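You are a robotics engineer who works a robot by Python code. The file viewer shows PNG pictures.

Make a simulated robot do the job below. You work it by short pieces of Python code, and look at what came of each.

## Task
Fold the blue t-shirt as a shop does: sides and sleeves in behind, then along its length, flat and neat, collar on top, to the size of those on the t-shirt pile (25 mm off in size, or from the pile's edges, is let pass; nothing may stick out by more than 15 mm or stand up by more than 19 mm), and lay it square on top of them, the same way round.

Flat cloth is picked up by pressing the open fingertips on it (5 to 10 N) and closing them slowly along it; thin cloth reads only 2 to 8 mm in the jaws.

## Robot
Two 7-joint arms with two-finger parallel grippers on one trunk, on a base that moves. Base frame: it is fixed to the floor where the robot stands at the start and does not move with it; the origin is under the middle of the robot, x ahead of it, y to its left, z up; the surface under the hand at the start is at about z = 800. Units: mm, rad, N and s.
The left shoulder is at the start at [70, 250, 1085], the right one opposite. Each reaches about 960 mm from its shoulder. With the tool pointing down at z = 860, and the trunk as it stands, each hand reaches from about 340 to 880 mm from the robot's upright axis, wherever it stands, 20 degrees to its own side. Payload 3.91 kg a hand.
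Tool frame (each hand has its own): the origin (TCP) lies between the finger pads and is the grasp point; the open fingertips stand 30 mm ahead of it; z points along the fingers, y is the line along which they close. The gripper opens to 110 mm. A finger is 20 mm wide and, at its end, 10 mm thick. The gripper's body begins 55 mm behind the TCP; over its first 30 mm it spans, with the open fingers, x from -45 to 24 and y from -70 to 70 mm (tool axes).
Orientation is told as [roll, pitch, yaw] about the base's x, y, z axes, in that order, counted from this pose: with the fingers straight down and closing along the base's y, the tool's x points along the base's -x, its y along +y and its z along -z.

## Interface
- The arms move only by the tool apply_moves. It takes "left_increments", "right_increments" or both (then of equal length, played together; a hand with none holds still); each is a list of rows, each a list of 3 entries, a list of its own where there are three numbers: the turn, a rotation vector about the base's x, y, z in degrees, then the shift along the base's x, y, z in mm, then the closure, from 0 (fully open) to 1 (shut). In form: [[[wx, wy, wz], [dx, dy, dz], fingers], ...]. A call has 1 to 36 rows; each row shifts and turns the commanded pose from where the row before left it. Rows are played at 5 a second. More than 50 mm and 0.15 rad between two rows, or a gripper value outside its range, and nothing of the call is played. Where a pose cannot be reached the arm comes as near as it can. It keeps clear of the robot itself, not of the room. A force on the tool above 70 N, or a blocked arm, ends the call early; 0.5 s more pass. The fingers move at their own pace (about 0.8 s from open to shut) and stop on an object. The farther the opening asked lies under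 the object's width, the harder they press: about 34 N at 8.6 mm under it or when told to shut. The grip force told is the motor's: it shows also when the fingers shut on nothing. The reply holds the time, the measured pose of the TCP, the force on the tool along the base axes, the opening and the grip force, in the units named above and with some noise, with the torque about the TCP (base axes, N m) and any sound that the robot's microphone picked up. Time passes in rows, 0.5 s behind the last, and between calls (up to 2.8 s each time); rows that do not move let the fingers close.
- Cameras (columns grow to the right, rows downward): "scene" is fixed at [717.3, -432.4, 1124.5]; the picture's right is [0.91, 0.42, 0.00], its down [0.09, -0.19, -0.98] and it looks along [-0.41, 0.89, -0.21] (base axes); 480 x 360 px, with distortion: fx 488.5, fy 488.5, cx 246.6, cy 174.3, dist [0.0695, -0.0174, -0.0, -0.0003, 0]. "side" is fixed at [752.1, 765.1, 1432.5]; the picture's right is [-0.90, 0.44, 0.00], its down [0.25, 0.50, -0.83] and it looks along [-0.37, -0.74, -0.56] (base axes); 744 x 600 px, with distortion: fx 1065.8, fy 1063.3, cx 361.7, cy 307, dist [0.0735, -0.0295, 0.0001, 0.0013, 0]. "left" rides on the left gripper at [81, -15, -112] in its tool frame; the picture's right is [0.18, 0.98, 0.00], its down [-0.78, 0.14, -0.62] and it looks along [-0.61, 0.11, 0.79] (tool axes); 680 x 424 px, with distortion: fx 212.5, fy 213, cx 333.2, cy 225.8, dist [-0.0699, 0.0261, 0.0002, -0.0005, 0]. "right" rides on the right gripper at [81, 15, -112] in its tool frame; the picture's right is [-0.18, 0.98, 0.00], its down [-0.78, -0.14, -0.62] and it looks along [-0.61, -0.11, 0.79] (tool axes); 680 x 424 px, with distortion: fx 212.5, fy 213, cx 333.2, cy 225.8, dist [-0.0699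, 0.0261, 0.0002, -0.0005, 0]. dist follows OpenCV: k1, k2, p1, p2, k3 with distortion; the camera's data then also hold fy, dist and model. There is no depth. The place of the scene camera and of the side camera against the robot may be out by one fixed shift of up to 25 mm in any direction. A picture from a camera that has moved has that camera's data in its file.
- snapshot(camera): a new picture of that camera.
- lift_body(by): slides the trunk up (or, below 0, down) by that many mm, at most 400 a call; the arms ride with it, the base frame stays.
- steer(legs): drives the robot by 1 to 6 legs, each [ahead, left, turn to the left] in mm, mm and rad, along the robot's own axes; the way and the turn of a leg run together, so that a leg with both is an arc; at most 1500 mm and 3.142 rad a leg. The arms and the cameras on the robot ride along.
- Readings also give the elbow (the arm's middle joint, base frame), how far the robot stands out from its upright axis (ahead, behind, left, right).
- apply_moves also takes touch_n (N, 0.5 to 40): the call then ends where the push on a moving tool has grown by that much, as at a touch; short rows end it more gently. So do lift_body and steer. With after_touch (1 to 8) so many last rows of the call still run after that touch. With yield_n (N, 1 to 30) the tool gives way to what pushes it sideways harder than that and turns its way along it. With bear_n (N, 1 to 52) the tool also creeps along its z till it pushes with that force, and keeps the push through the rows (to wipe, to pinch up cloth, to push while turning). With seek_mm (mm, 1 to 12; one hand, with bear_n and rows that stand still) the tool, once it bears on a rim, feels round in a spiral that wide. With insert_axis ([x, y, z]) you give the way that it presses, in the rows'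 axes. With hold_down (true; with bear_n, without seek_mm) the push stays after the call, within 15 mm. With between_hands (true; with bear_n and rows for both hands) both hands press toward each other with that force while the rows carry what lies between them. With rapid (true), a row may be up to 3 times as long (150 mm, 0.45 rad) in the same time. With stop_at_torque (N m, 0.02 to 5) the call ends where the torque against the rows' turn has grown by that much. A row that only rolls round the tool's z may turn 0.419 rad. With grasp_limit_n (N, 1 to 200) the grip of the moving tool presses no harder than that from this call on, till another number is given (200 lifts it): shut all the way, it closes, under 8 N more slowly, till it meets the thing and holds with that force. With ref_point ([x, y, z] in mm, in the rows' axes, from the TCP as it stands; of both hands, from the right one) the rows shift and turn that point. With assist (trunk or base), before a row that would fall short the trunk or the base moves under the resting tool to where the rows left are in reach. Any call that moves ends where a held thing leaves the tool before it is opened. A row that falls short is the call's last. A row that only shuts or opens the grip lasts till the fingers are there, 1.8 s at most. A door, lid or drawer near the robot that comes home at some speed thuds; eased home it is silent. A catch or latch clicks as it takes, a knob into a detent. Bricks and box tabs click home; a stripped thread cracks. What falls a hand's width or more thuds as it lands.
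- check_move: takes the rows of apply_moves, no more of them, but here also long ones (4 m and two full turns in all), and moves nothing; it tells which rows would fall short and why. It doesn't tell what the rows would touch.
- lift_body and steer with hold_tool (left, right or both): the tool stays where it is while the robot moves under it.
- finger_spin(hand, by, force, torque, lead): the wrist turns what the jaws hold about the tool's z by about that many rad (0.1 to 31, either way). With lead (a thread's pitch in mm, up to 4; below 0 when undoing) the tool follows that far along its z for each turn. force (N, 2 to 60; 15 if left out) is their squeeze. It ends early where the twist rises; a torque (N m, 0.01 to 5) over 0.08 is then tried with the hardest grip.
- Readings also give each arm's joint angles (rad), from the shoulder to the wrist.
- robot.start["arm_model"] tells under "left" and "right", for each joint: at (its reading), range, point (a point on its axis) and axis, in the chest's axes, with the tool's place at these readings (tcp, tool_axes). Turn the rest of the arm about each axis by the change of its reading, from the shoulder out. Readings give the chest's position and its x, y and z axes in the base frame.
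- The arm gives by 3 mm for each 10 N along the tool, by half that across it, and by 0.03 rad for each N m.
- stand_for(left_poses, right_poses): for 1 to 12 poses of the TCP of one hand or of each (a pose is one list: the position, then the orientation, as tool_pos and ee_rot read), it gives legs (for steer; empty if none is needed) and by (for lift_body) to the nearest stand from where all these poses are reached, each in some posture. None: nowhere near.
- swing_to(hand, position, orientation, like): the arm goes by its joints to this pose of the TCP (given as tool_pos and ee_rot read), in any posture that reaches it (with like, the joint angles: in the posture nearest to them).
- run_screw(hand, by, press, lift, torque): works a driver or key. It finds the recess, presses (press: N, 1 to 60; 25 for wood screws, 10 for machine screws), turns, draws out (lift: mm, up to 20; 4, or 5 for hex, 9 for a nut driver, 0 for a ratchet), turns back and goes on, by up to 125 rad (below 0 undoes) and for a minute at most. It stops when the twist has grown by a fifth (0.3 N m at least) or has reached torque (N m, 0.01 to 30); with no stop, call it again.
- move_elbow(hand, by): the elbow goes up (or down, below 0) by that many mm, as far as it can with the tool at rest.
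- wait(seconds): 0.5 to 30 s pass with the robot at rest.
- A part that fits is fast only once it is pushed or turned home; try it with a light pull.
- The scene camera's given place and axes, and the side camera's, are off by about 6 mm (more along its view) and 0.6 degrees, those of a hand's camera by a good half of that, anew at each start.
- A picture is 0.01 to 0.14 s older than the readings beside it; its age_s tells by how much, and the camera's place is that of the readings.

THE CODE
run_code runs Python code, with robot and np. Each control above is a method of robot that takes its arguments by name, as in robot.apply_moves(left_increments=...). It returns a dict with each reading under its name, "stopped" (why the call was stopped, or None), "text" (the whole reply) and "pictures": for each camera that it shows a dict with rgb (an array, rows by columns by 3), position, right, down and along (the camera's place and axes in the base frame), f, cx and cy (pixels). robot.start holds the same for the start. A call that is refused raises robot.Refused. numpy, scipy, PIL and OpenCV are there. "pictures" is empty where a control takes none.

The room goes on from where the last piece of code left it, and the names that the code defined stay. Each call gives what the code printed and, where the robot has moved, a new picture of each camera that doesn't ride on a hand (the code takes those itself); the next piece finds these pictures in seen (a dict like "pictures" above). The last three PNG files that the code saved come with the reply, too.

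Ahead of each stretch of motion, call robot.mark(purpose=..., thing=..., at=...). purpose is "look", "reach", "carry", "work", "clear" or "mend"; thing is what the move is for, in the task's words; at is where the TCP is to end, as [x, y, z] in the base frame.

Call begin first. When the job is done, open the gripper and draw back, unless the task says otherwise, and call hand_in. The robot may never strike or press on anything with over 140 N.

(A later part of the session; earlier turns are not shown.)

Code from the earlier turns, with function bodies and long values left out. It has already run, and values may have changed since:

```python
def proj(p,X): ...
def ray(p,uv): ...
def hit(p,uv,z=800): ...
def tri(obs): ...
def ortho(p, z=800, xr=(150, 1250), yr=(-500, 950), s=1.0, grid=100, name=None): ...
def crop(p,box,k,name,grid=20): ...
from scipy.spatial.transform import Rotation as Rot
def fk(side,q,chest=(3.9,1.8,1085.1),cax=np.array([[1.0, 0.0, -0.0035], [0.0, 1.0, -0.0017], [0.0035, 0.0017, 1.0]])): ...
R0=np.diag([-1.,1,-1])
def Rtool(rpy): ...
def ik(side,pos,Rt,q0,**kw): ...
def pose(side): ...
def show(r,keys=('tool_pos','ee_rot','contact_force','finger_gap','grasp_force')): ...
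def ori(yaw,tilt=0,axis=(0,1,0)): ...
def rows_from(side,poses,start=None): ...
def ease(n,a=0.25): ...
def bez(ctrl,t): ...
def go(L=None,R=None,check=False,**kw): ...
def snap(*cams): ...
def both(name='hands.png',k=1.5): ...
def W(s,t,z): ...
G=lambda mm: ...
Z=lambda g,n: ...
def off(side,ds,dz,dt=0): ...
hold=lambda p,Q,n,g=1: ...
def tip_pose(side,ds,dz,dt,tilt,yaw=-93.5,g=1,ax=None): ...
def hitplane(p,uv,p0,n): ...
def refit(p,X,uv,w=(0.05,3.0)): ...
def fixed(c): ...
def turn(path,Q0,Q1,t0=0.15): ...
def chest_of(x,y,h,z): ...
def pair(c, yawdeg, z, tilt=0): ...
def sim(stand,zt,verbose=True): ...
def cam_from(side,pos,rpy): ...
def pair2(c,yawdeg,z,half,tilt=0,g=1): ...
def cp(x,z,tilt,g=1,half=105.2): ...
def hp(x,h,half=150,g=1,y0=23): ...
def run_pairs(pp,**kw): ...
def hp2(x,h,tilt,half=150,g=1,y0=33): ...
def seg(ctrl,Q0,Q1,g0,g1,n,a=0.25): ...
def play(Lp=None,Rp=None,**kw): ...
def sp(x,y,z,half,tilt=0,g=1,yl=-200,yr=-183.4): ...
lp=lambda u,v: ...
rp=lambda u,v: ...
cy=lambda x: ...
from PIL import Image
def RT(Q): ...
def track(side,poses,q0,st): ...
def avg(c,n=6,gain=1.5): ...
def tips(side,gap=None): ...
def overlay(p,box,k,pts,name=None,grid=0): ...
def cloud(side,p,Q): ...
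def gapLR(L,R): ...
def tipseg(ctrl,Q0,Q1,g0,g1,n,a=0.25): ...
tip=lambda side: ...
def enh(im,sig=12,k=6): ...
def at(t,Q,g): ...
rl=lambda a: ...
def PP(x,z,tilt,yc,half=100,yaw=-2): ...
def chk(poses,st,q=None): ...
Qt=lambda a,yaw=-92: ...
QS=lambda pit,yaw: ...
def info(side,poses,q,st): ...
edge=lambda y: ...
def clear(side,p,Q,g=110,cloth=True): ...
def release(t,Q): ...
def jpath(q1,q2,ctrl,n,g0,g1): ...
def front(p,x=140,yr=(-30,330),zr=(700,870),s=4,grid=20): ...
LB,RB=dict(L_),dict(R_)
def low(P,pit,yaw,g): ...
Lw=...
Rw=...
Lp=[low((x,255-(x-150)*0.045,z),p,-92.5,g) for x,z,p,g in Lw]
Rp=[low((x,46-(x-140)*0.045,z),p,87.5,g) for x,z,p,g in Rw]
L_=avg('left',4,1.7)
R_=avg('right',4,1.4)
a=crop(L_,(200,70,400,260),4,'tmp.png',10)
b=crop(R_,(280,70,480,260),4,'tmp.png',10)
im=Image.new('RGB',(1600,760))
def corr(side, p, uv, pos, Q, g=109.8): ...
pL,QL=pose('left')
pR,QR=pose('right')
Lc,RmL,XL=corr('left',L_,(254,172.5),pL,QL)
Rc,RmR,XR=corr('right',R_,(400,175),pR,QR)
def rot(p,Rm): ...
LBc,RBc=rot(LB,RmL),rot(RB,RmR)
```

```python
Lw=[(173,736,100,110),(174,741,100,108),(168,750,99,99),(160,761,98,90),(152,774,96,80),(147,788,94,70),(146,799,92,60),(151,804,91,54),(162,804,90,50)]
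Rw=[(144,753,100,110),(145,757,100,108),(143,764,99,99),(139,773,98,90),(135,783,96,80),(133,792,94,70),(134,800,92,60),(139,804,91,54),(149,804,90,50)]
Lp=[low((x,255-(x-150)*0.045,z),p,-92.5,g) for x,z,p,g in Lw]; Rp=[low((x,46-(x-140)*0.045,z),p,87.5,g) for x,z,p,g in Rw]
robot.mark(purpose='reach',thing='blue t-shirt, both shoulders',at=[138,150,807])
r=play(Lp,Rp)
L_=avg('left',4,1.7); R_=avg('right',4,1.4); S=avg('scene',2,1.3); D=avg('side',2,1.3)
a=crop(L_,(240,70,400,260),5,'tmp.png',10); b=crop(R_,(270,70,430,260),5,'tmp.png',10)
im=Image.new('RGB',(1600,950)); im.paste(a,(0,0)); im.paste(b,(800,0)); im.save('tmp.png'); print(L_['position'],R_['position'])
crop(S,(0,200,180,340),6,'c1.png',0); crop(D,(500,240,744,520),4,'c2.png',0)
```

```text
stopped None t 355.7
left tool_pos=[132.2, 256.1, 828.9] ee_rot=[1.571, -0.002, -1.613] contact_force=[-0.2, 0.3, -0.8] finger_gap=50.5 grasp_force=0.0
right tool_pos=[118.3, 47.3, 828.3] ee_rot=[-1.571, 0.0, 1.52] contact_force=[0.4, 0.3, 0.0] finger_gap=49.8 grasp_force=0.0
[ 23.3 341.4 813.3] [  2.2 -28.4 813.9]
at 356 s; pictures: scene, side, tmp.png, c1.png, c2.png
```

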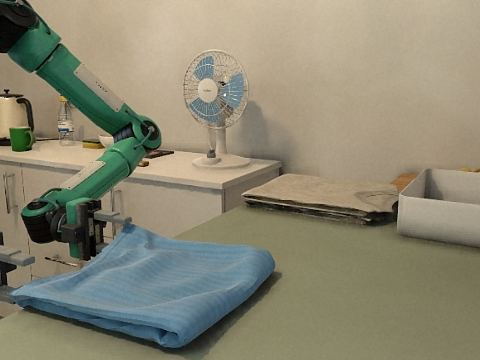

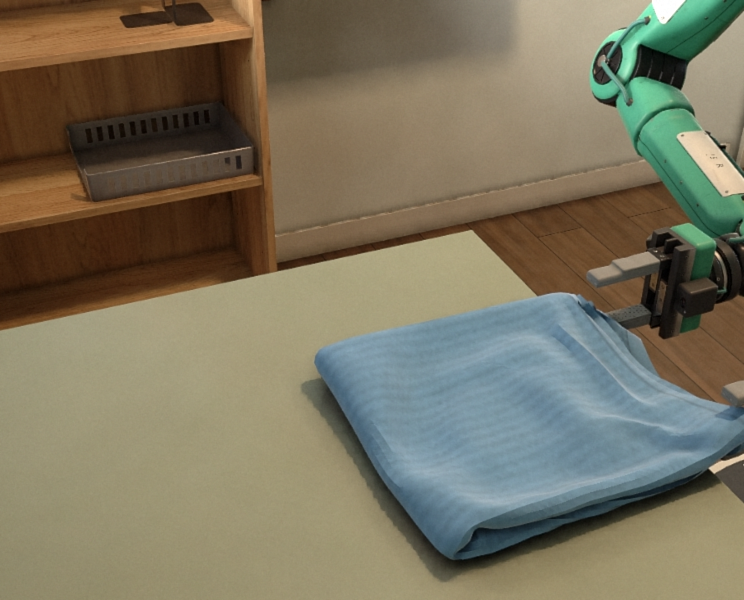

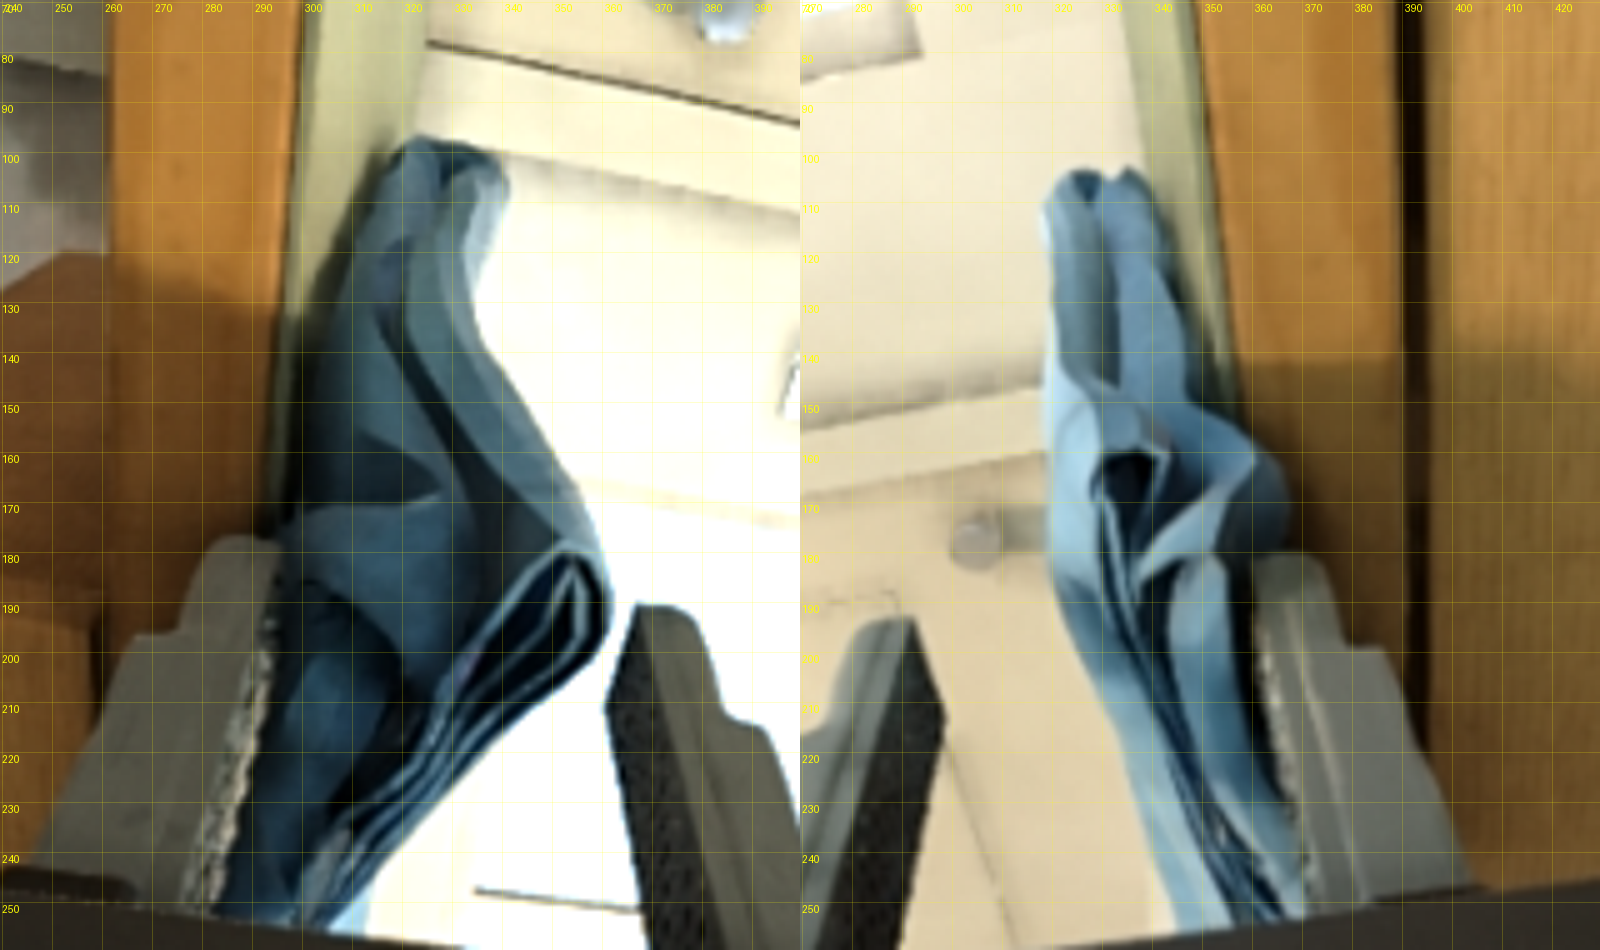

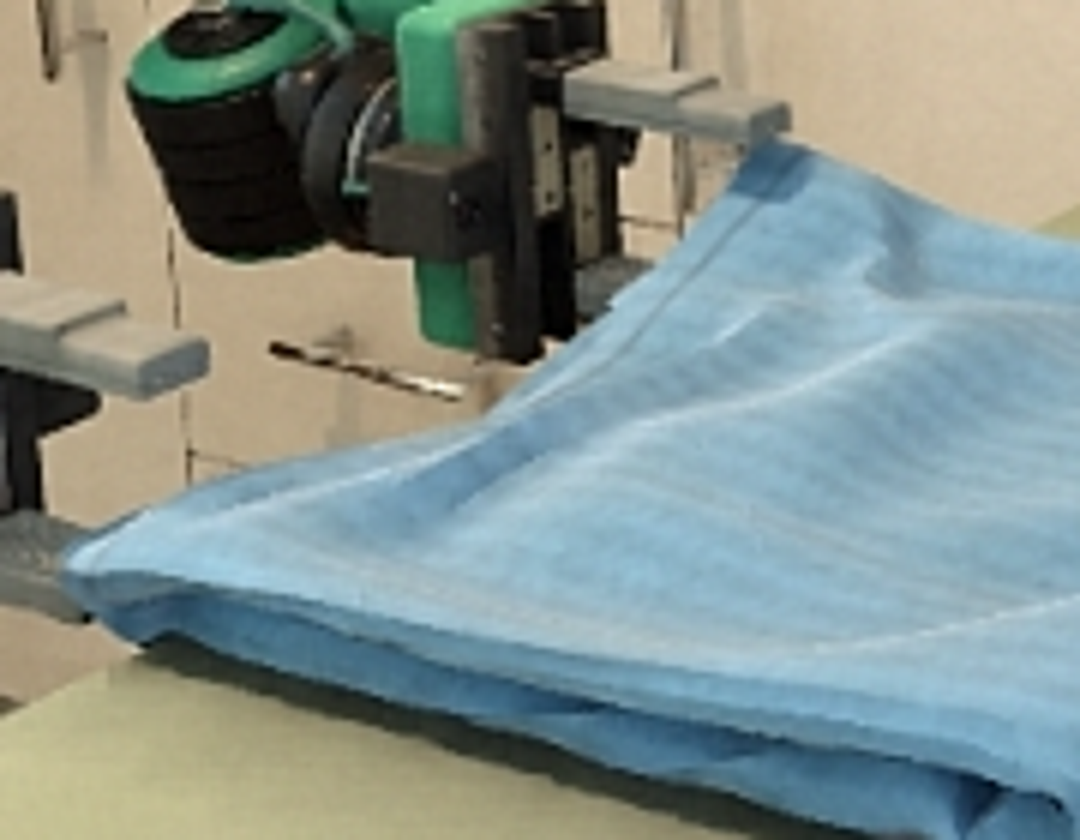

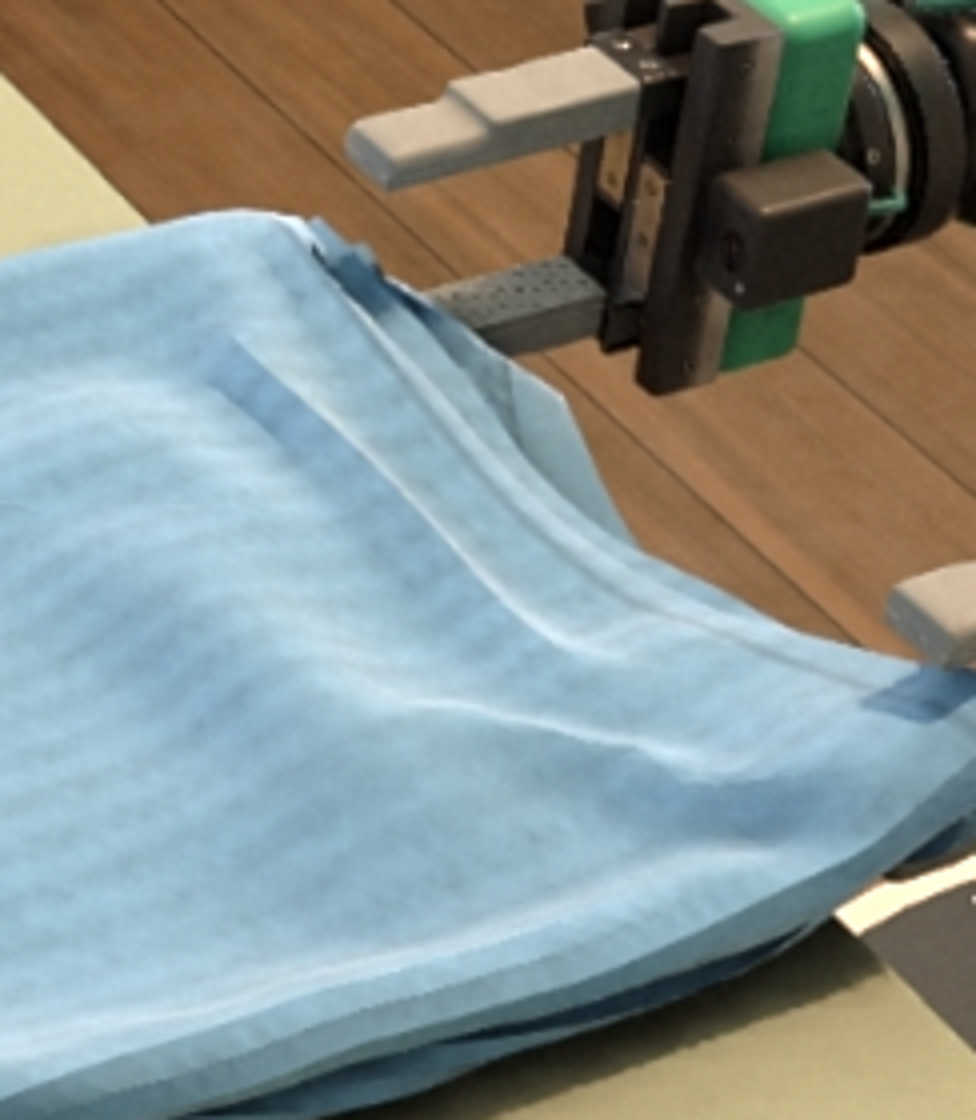

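```python
LC,RC=rot(L_,RmL),rot(R_,RmR)
Lw=[(150,800,90,60),(147,788,90,75),(152,774,90,90),(160,760,90,105),(168,747,90,110),(171,731,90,110)]
Rw=[(137,800,90,60),(134,790,90,75),(137,778,90,90),(141,767,90,105),(144,758,90,110),(145,752,90,110)]
Lp=[low((x,256-(x-150)*0.045,z),p,-92.5,g) for x,z,p,g in Lw]; Rp=[low((x,44-(x-140)*0.045,z),p,87.5,g) for x,z,p,g in Rw]
robot.mark(purpose='mend',thing='blue t-shirt, both shoulders',at=[128,150,797])
r=play(Lp,Rp)
L_=avg('left',4,1.7); R_=avg('right',4,1.4)
a=crop(L_,(200,70,400,260),4,'tmp.png',10); b=crop(R_,(280,70,480,260),4,'tmp.png',10)
im=Image.new('RGB',(1600,760)); im.paste(a,(0,0)); im.paste(b,(800,0)); im.save('tmp.png')
def line_at(obs,y):
    A=[];b=[]
    for p,u1,u2 in obs:
        n=np.cross(ray(p,u1),ray(p,u2)); n/=np.linalg.norm(n); A.append([n[0],n[2]]); b.append(n@p['position']-n[1]*y)
    return np.linalg.lstsq(np.array(A),np.array(b),rcond=None)[0]
print('L top edge',line_at([(Lc,(352,80),(341,138)),(LBc,(326.5,82),(321,113)),(LC,(299.5,80),(296,130))],280))
print('L low edge',line_at([(Lc,(315,80),(308,140)),(LBc,(298.5,82),(295.5,113)),(LC,(262.5,80),(261.5,130))],280))
print('R top edge',line_at([(Rc,(323.5,80),(334,135)),(RBc,(343.5,82),(349,118)),(RC,(349,80),(357,140))],10))
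```

```text
stopped None t 357.5
left tool_pos=[141.0, 256.4, 786.3] ee_rot=[1.574, -0.002, -1.613] contact_force=[0.0, 0.1, -0.5] finger_gap=109.8 grasp_force=0.0
right tool_pos=[115.1, 44.7, 807.1] ee_rot=[-1.573, -0.004, 1.529] contact_force=[0.7, 0.3, 0.6] finger_gap=109.8 grasp_force=0.0
L top edge [183.68 799.57]
L low edge [184.49 774.37]
R top edge [162.72 800.68]
at 358 s; pictures: scene, side, tmp.png
```

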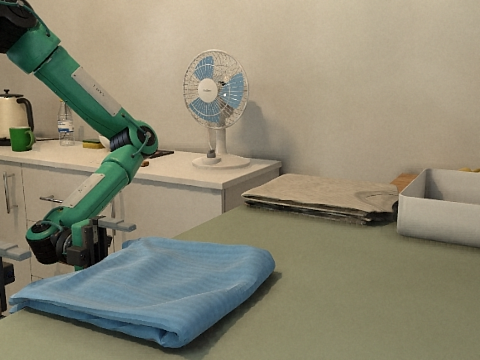

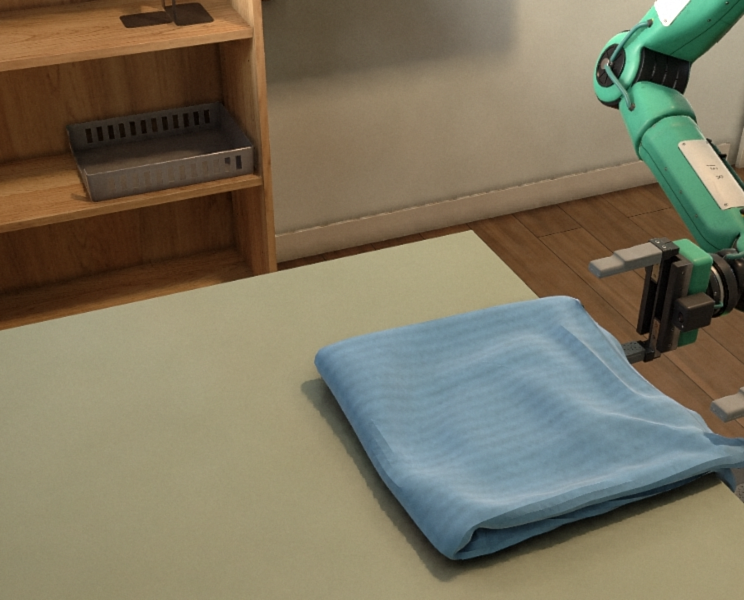

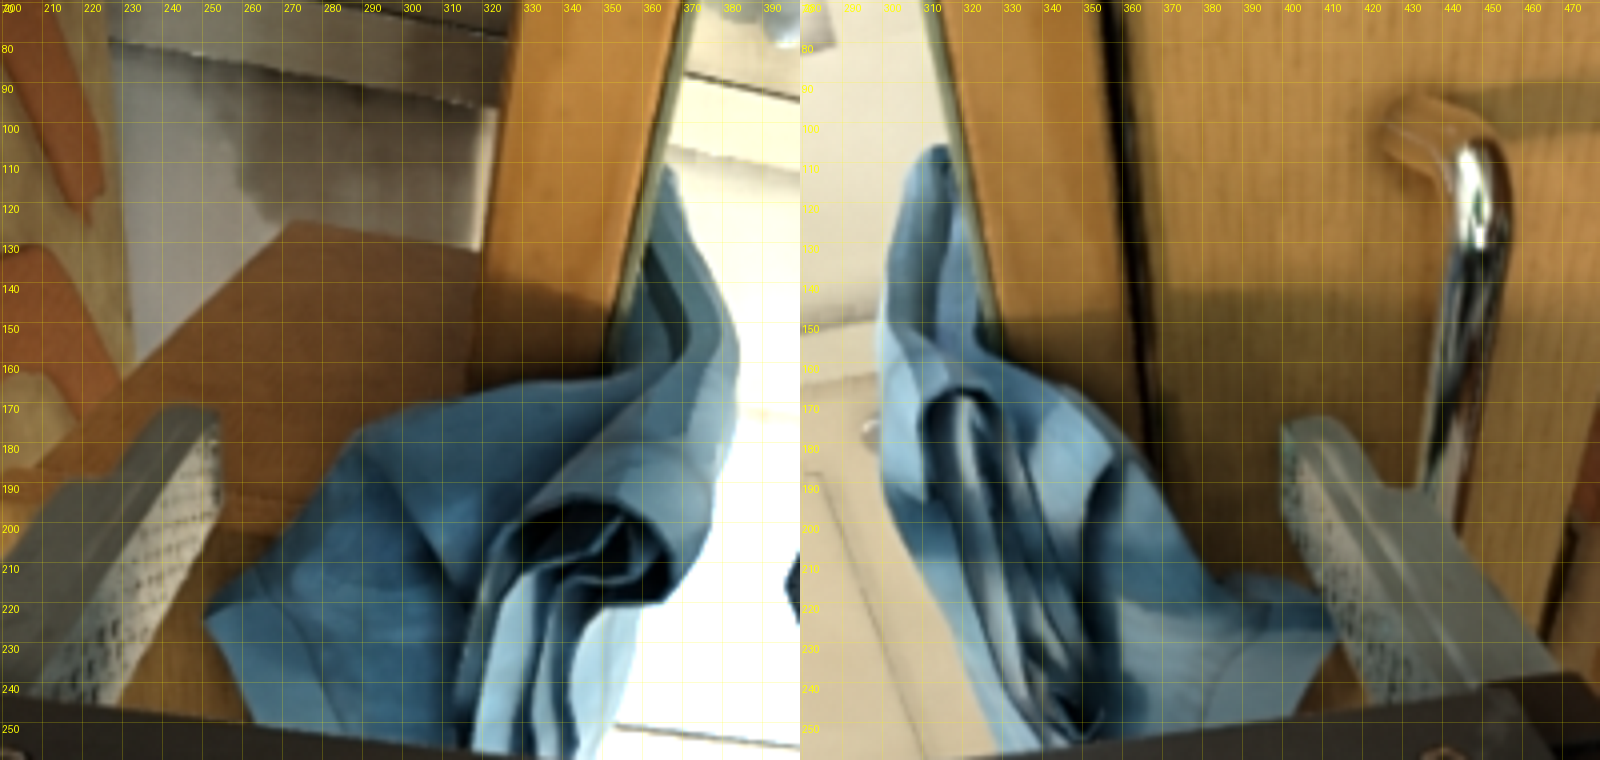

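```python
LD,RD=rot(L_,RmL),rot(R_,RmR); ey=np.array([0,1.,0])
for nm,p,uv,ys in(('L corner',LD,(289,177),(262,267,272)),('L seam',LD,(264,210),(236,242)),('L tip',LD,(251,224),(228,234)),('L hem',LD,(345,195),(262,268)),('L hem2',LD,(313,245),(225,235)),('R corner',RD,(359,183),(24,29,34)),('R seam',RD,(382,214),(55,62,70)),('R hem',RD,(318,167),(20,26)),('R hem top',RD,(309,195),(40,46))):
    print(nm,[hitplane(p,uv,y*ey,ey).round(0) for y in ys])
D=avg('side',3,1.3); S=avg('scene',4,1.3)
a=crop(S,(0,270,70,330),12,'tmp.png',10); b=crop(D,(550,280,670,400),6,'tmp.png',10); c=crop(D,(670,410,744,510),7,'tmp.png',10); d=crop(S,(100,220,170,270),12,'tmp.png',10)
im=Image.new('RGB',(1560,1420)); im.paste(a,(0,0)); im.paste(b,(840,0)); im.paste(d,(0,720)); im.paste(c,(840,720)); im.save('tmp.png')
```

```text
L corner [array([178., 262., 756.]), array([169., 267., 757.]), array([160., 272., 757.])]
L seam [array([167., 236., 739.]), array([159., 242., 741.])]
L tip [array([158., 228., 731.]), array([151., 234., 733.])]
L hem [array([165., 262., 798.]), array([155., 268., 796.])]
L hem2 [array([147., 225., 780.]), array([137., 235., 780.])]
R corner [array([122.,  24., 784.]), array([133.,  29., 784.]), array([144.,  34., 783.])]
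R seam [array([131.,  55., 770.]), array([141.,  62., 768.]), array([153.,  70., 766.])]
R hem [array([153.,  20., 811.]), array([170.,  26., 813.])]
R hem top [array([150.,  40., 822.]), array([163.,  46., 825.])]
at 358 s; pictures: tmp.png
```

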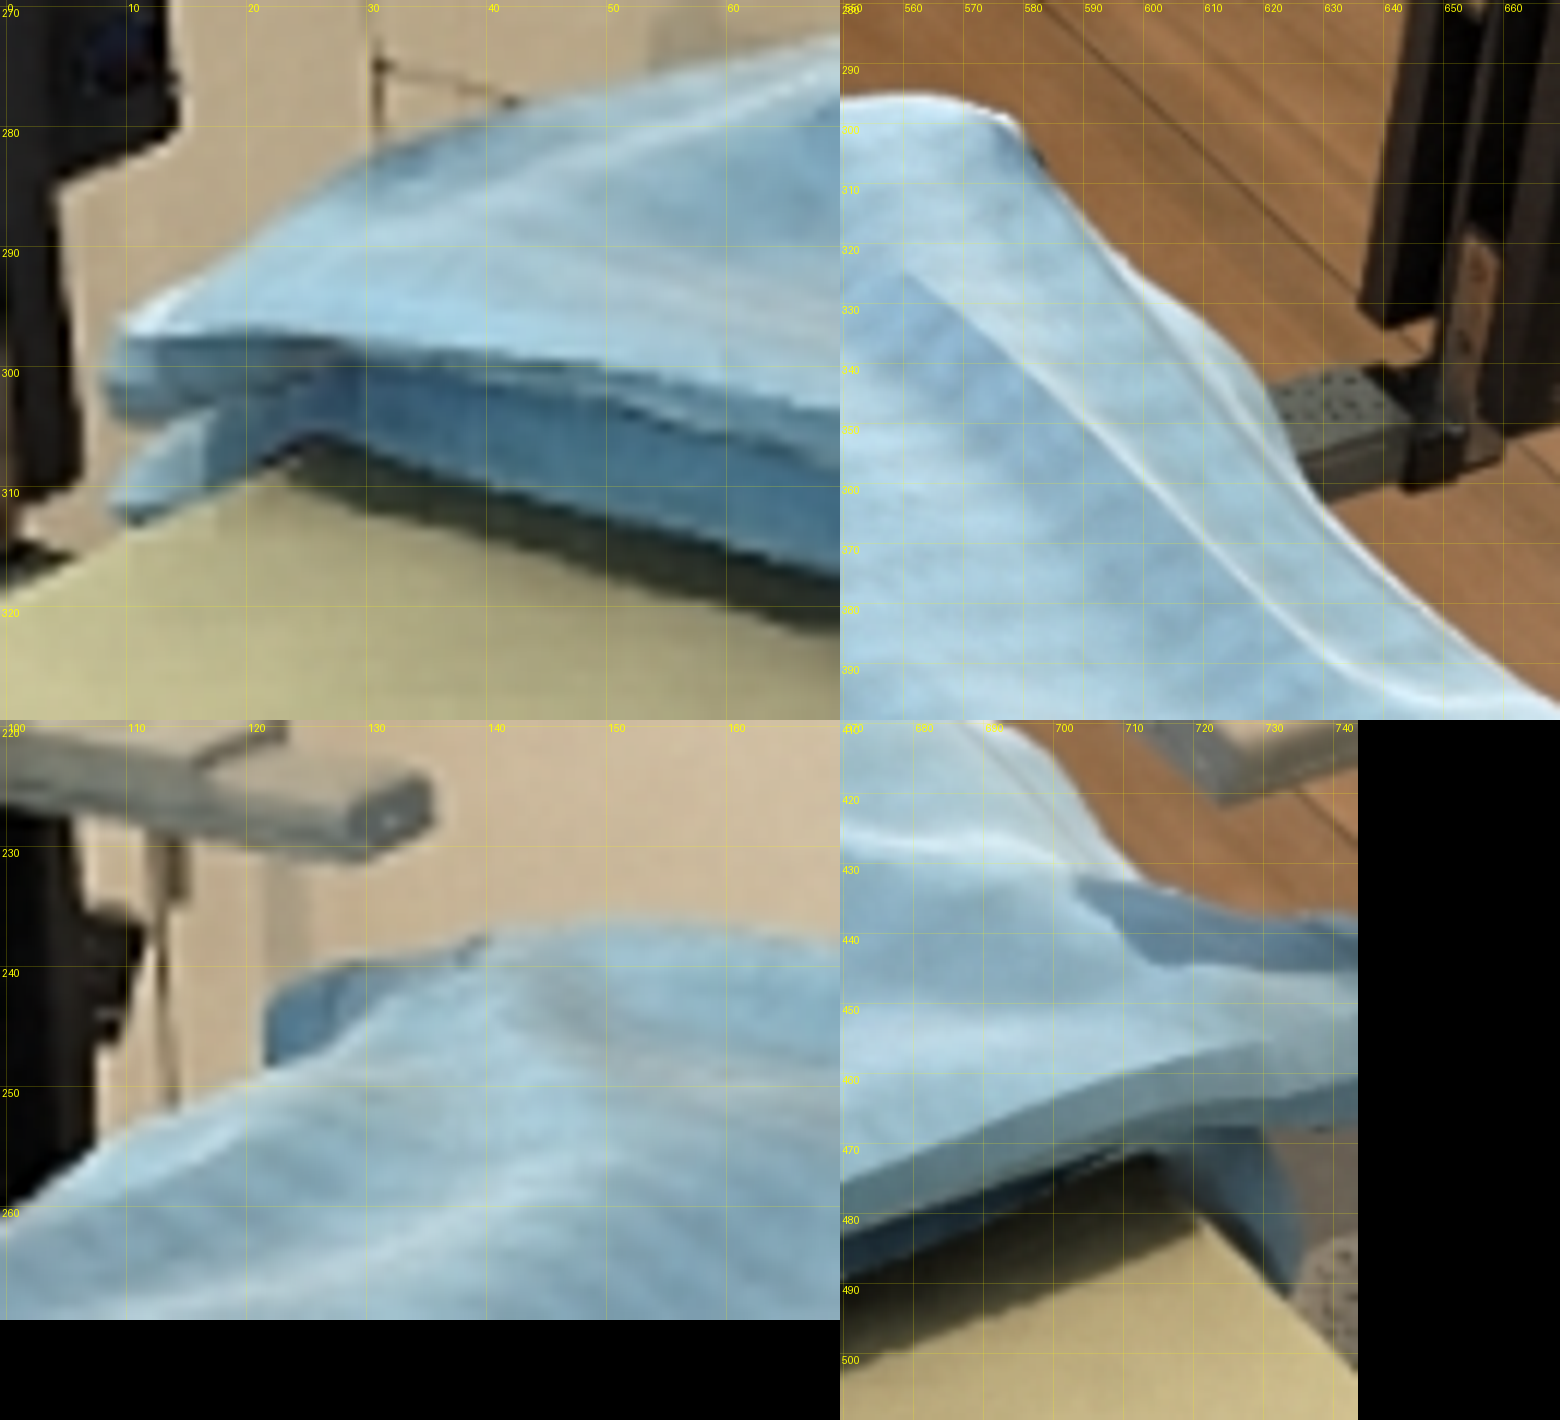

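```python
print('curl end',tri([(RBc,(358,208.5)),(Rc,(348,244))]))
print('loop top',tri([(RBc,(340,133)),(Rc,(320.5,157.7))]))
print('inner vertex',tri([(RBc,(340.5,135.5)),(Rc,(321,161))]))
print('now corner',tri([(RD,(359,183)),(S,(10,312))]))
print('now hem loop',tri([(RD,(318,166.5)),(S,(9,301))]))
p,Q=pose('right')
T=tips('right'); print(proj(S,T).round(1))
print('arched: corner',[hitplane(RC,(361,162),y*ey,ey).round(0) for y in(18,24,30)],'hem',[hitplane(RC,(337,160),y*ey,ey).round(0) for y in(15,20)])
a=crop(RBc,(325,120,400,220),7,'tmp.png',10); b=crop(Rc,(300,145,395,255),7,'tmp.png',10); c=crop(RD,(295,150,400,260),7,'tmp.png',10)
im=Image.new('RGB',(1930,780)); im.paste(a,(0,0)); im.paste(b,(527,0)); im.paste(c,(1195,0)); im.save('tmp.png')
```

```text
curl end (array([140.18, 101.31, 798.64]), [np.float64(0.016240729596263607), np.float64(0.016240729596229655)])
loop top (array([129.86,  14.62, 806.33]), [np.float64(0.21180145296317412), np.float64(0.21180145296310587)])
inner vertex (array([128.37,  16.48, 805.98]), [np.float64(0.26521028623757775), np.float64(0.2652102862375383)])
now corner (array([122.84,  24.11, 783.54]), [np.float64(0.7486924271661703), np.float64(0.7486924271660168)])
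now hem loop (array([135.99,  13.83, 808.08]), [np.float64(0.6540882477934885), np.float64(0.6540882477936492)])
[[ 39.8 324.6]
 [ 28.5 331. ]
 [ 40.4 330.7]
 [ 29.1 337.2]
 [ 33.4 256.1]
 [ 21.6 260.9]
 [ 32.8 249.7]
 [ 20.9 254.3]]
arched: corner [array([139.,  18., 802.]), array([156.,  24., 800.]), array([174.,  30., 799.])] hem [array([142.,  15., 817.]), array([158.,  20., 817.])]
at 358 s; pictures: tmp.png
```

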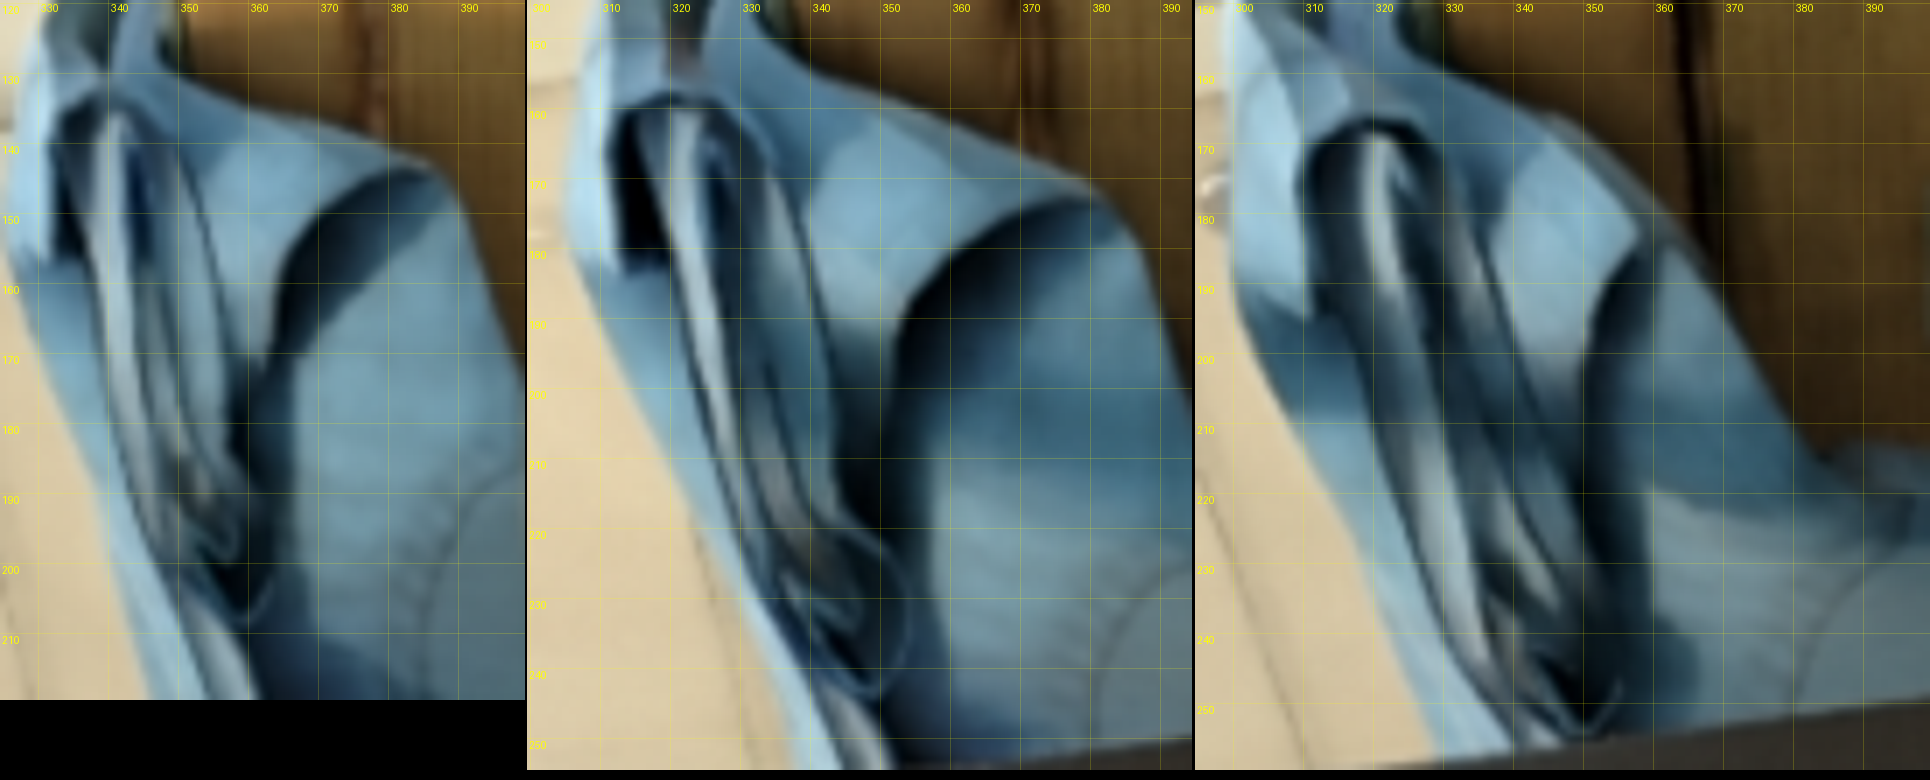

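```python
Lw=[(186,731,110),(200,731,110),(207,734,110),(205,741,110),(196,749,104),(185,758,96),(175,768,88),(169,782,76),(166,795,66),(167,802,60),(169,803,56)]
Rw=[(149,755,110),(153,759,110),(156,762,110),(158,766,110),(158,771,104),(156,777,96),(154,784,88),(151,792,76),(150,799,66),(152,802,60),(155,803,56)]
Lp=[low((x,256-(x-150)*0.045,z),90,-92.5,g) for x,z,g in Lw]; Rp=[low((x,44-(x-140)*0.045,z),90,87.5,g) for x,z,g in Rw]
robot.mark(purpose='reach',thing='blue t-shirt, both shoulders',at=[133,150,807])
r=play(Lp,Rp)
L_=avg('left',4,1.7); R_=avg('right',4,1.4); S=avg('scene',2,1.3); D=avg('side',2,1.3)
a=crop(L_,(240,70,400,260),5,'tmp.png',10); b=crop(R_,(270,70,430,260),5,'tmp.png',10)
im=Image.new('RGB',(1600,950)); im.paste(a,(0,0)); im.paste(b,(800,0)); im.save('tmp.png')
crop(S,(0,200,180,340),6,'c1.png',0); crop(D,(500,240,744,520),4,'c2.png',0)
```

```text
stopped None t 360.7
left tool_pos=[138.5, 257.0, 831.0] ee_rot=[1.566, 0.0, -1.621] contact_force=[-0.1, 0.3, -0.7] finger_gap=55.9 grasp_force=0.1
right tool_pos=[125.3, 44.9, 830.6] ee_rot=[-1.569, 0.005, 1.529] contact_force=[0.3, 0.3, 0.5] finger_gap=55.9 grasp_force=0.0
at 361 s; pictures: scene, side, tmp.png, c1.png, c2.png
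```

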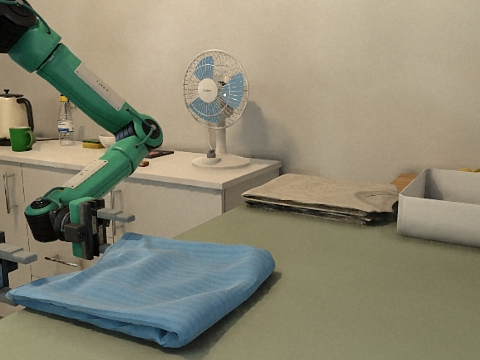

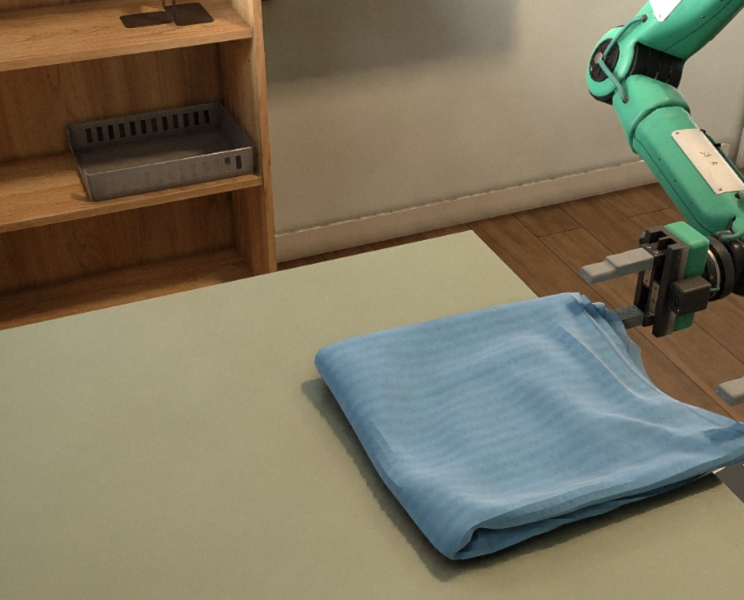

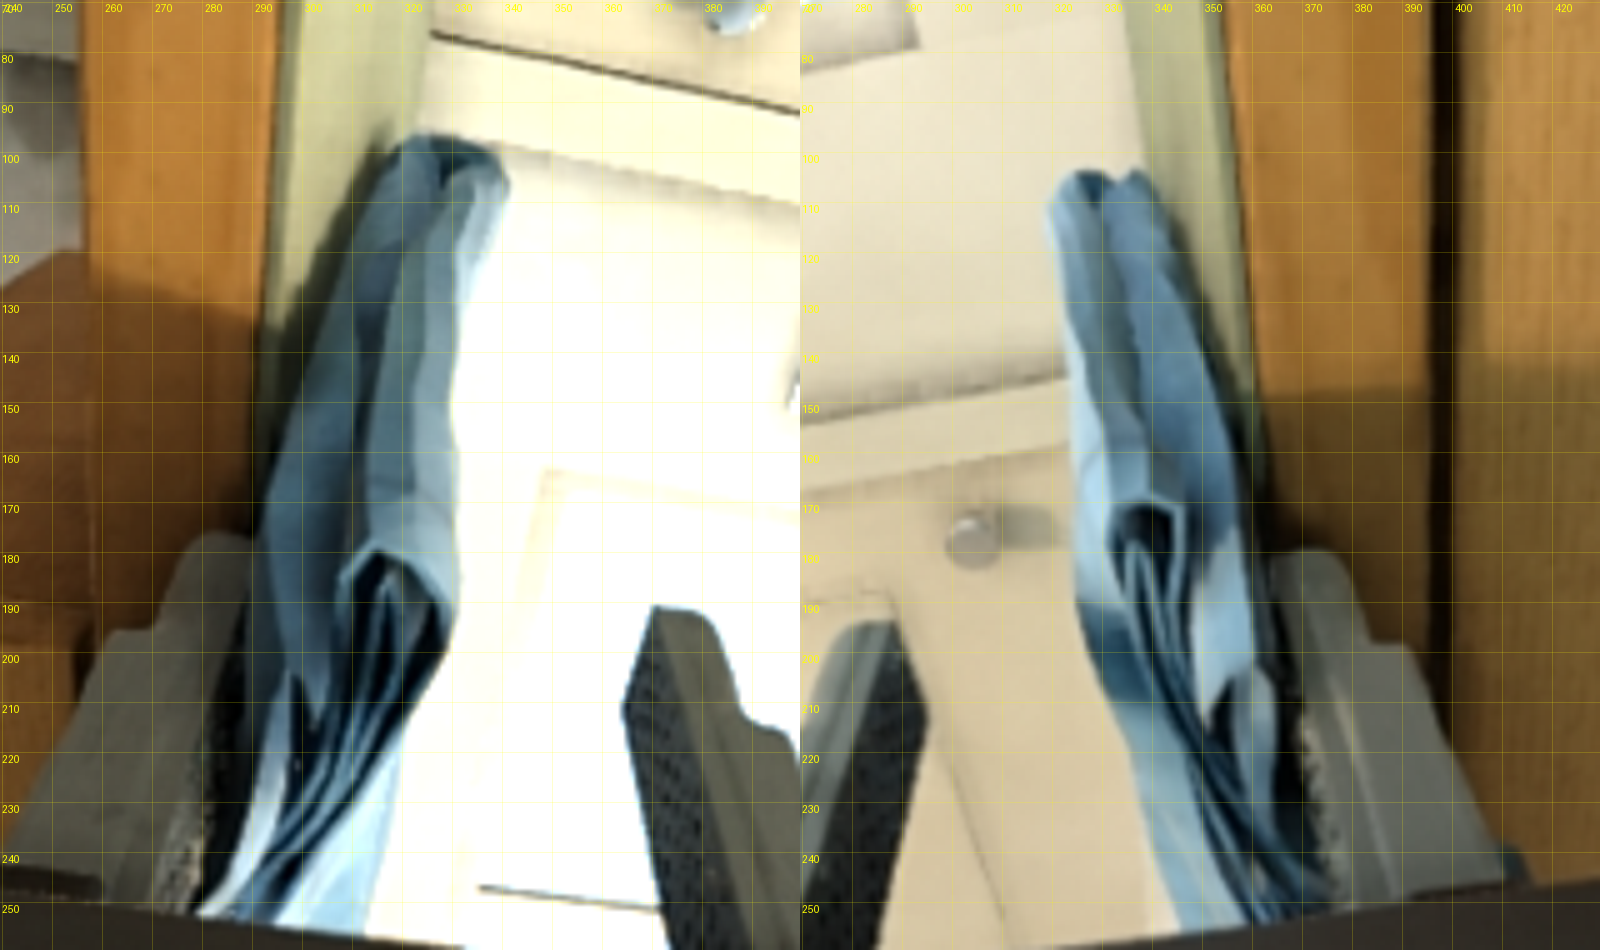

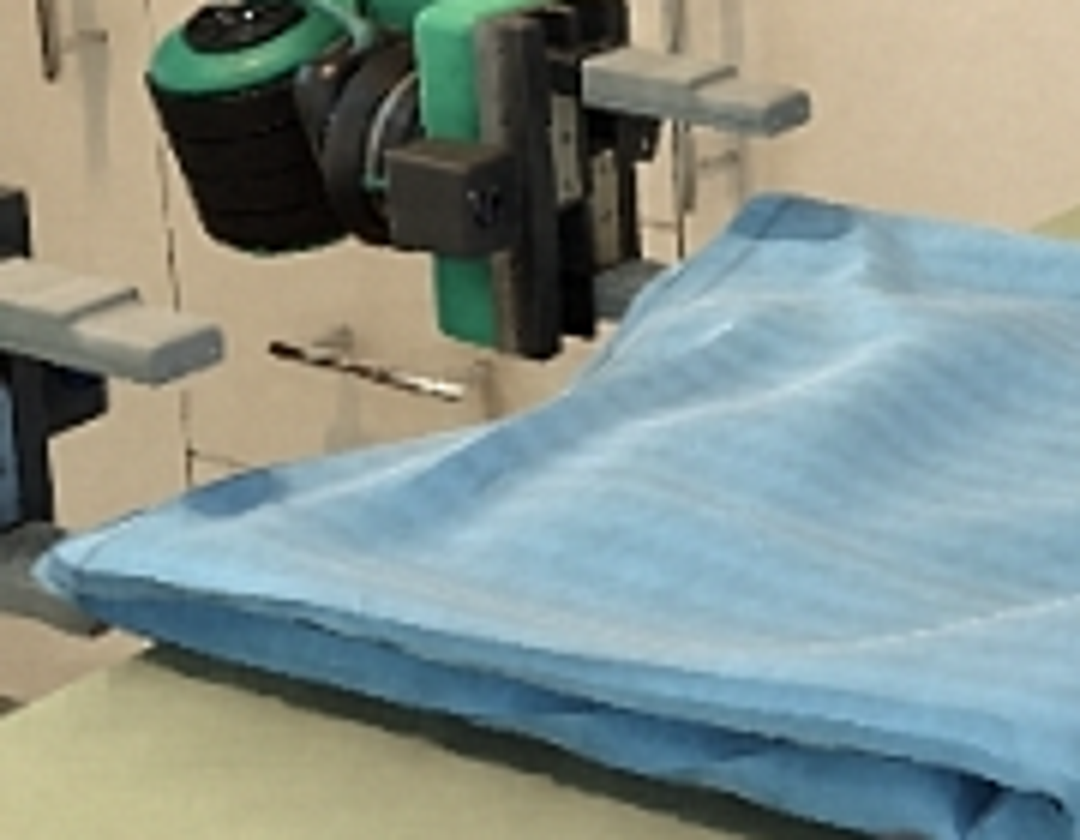

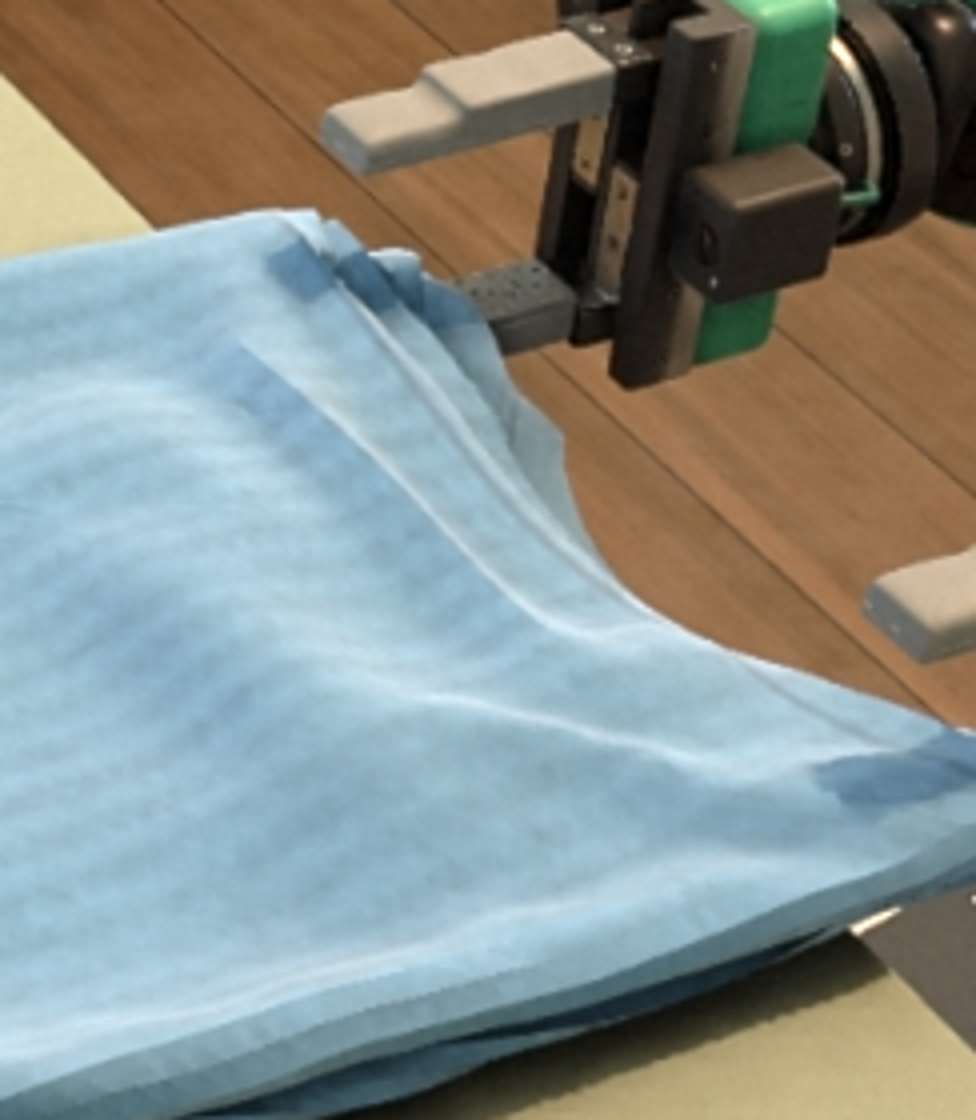

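```python
robot.mark(purpose='carry',thing='folded blue t-shirt',at=[520,736,872])
Lp=[low((x,256-(x-150)*0.045,z),90,-92.5,g) for x,z,g in[(171,803,44),(172,803,32),(173,803,22),(173,803,14)]]; Rp=[low((x,44-(x-140)*0.045,z),90,87.5,g) for x,z,g in[(157,803,44),(158,803,32),(158,803,22),(158,803,14)]]
for Pp in(Lp,Rp):
    p,Q,g=Pp[-1]; Pp+=[(p-[0,0,2],Q,1),(p-[0,0,2],Q,1),(p-[0,0,2],Q,1)]
r=play(Lp,Rp,grasp_limit_n=20)
L_=avg('left',3,1.7); R_=avg('right',3,1.4); D=avg('side',2,1.3)
a=crop(L_,(260,90,400,260),5,'tmp.png',0); b=crop(R_,(260,90,400,260),5,'tmp.png',0)
im=Image.new('RGB',(1400,850)); im.paste(a,(0,0)); im.paste(b,(700,0)); im.save('tmp.png'); crop(D,(500,240,744,520),4,'c2.png',0)
print(r['left_joint angles'],r['right_joint angles'])
```

```text
stopped None t 362.9
left tool_pos=[143.0, 255.5, 808.0] ee_rot=[1.573, -0.005, -1.615] contact_force=[0.2, -0.2, -0.5] finger_gap=8.0 grasp_force=17.8
right tool_pos=[127.8, 44.4, 808.0] ee_rot=[-1.573, 0.002, 1.52] contact_force=[0.9, 0.0, 0.9] finger_gap=8.0 grasp_force=16.6
[0.595, 0.606, -1.71, 1.84, -1.063, -1.47, 0.36] [0.304, 0.525, -1.375, 1.826, -1.213, -1.351, 0.195]
at 364 s; pictures: scene, side, tmp.png, c2.png
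```

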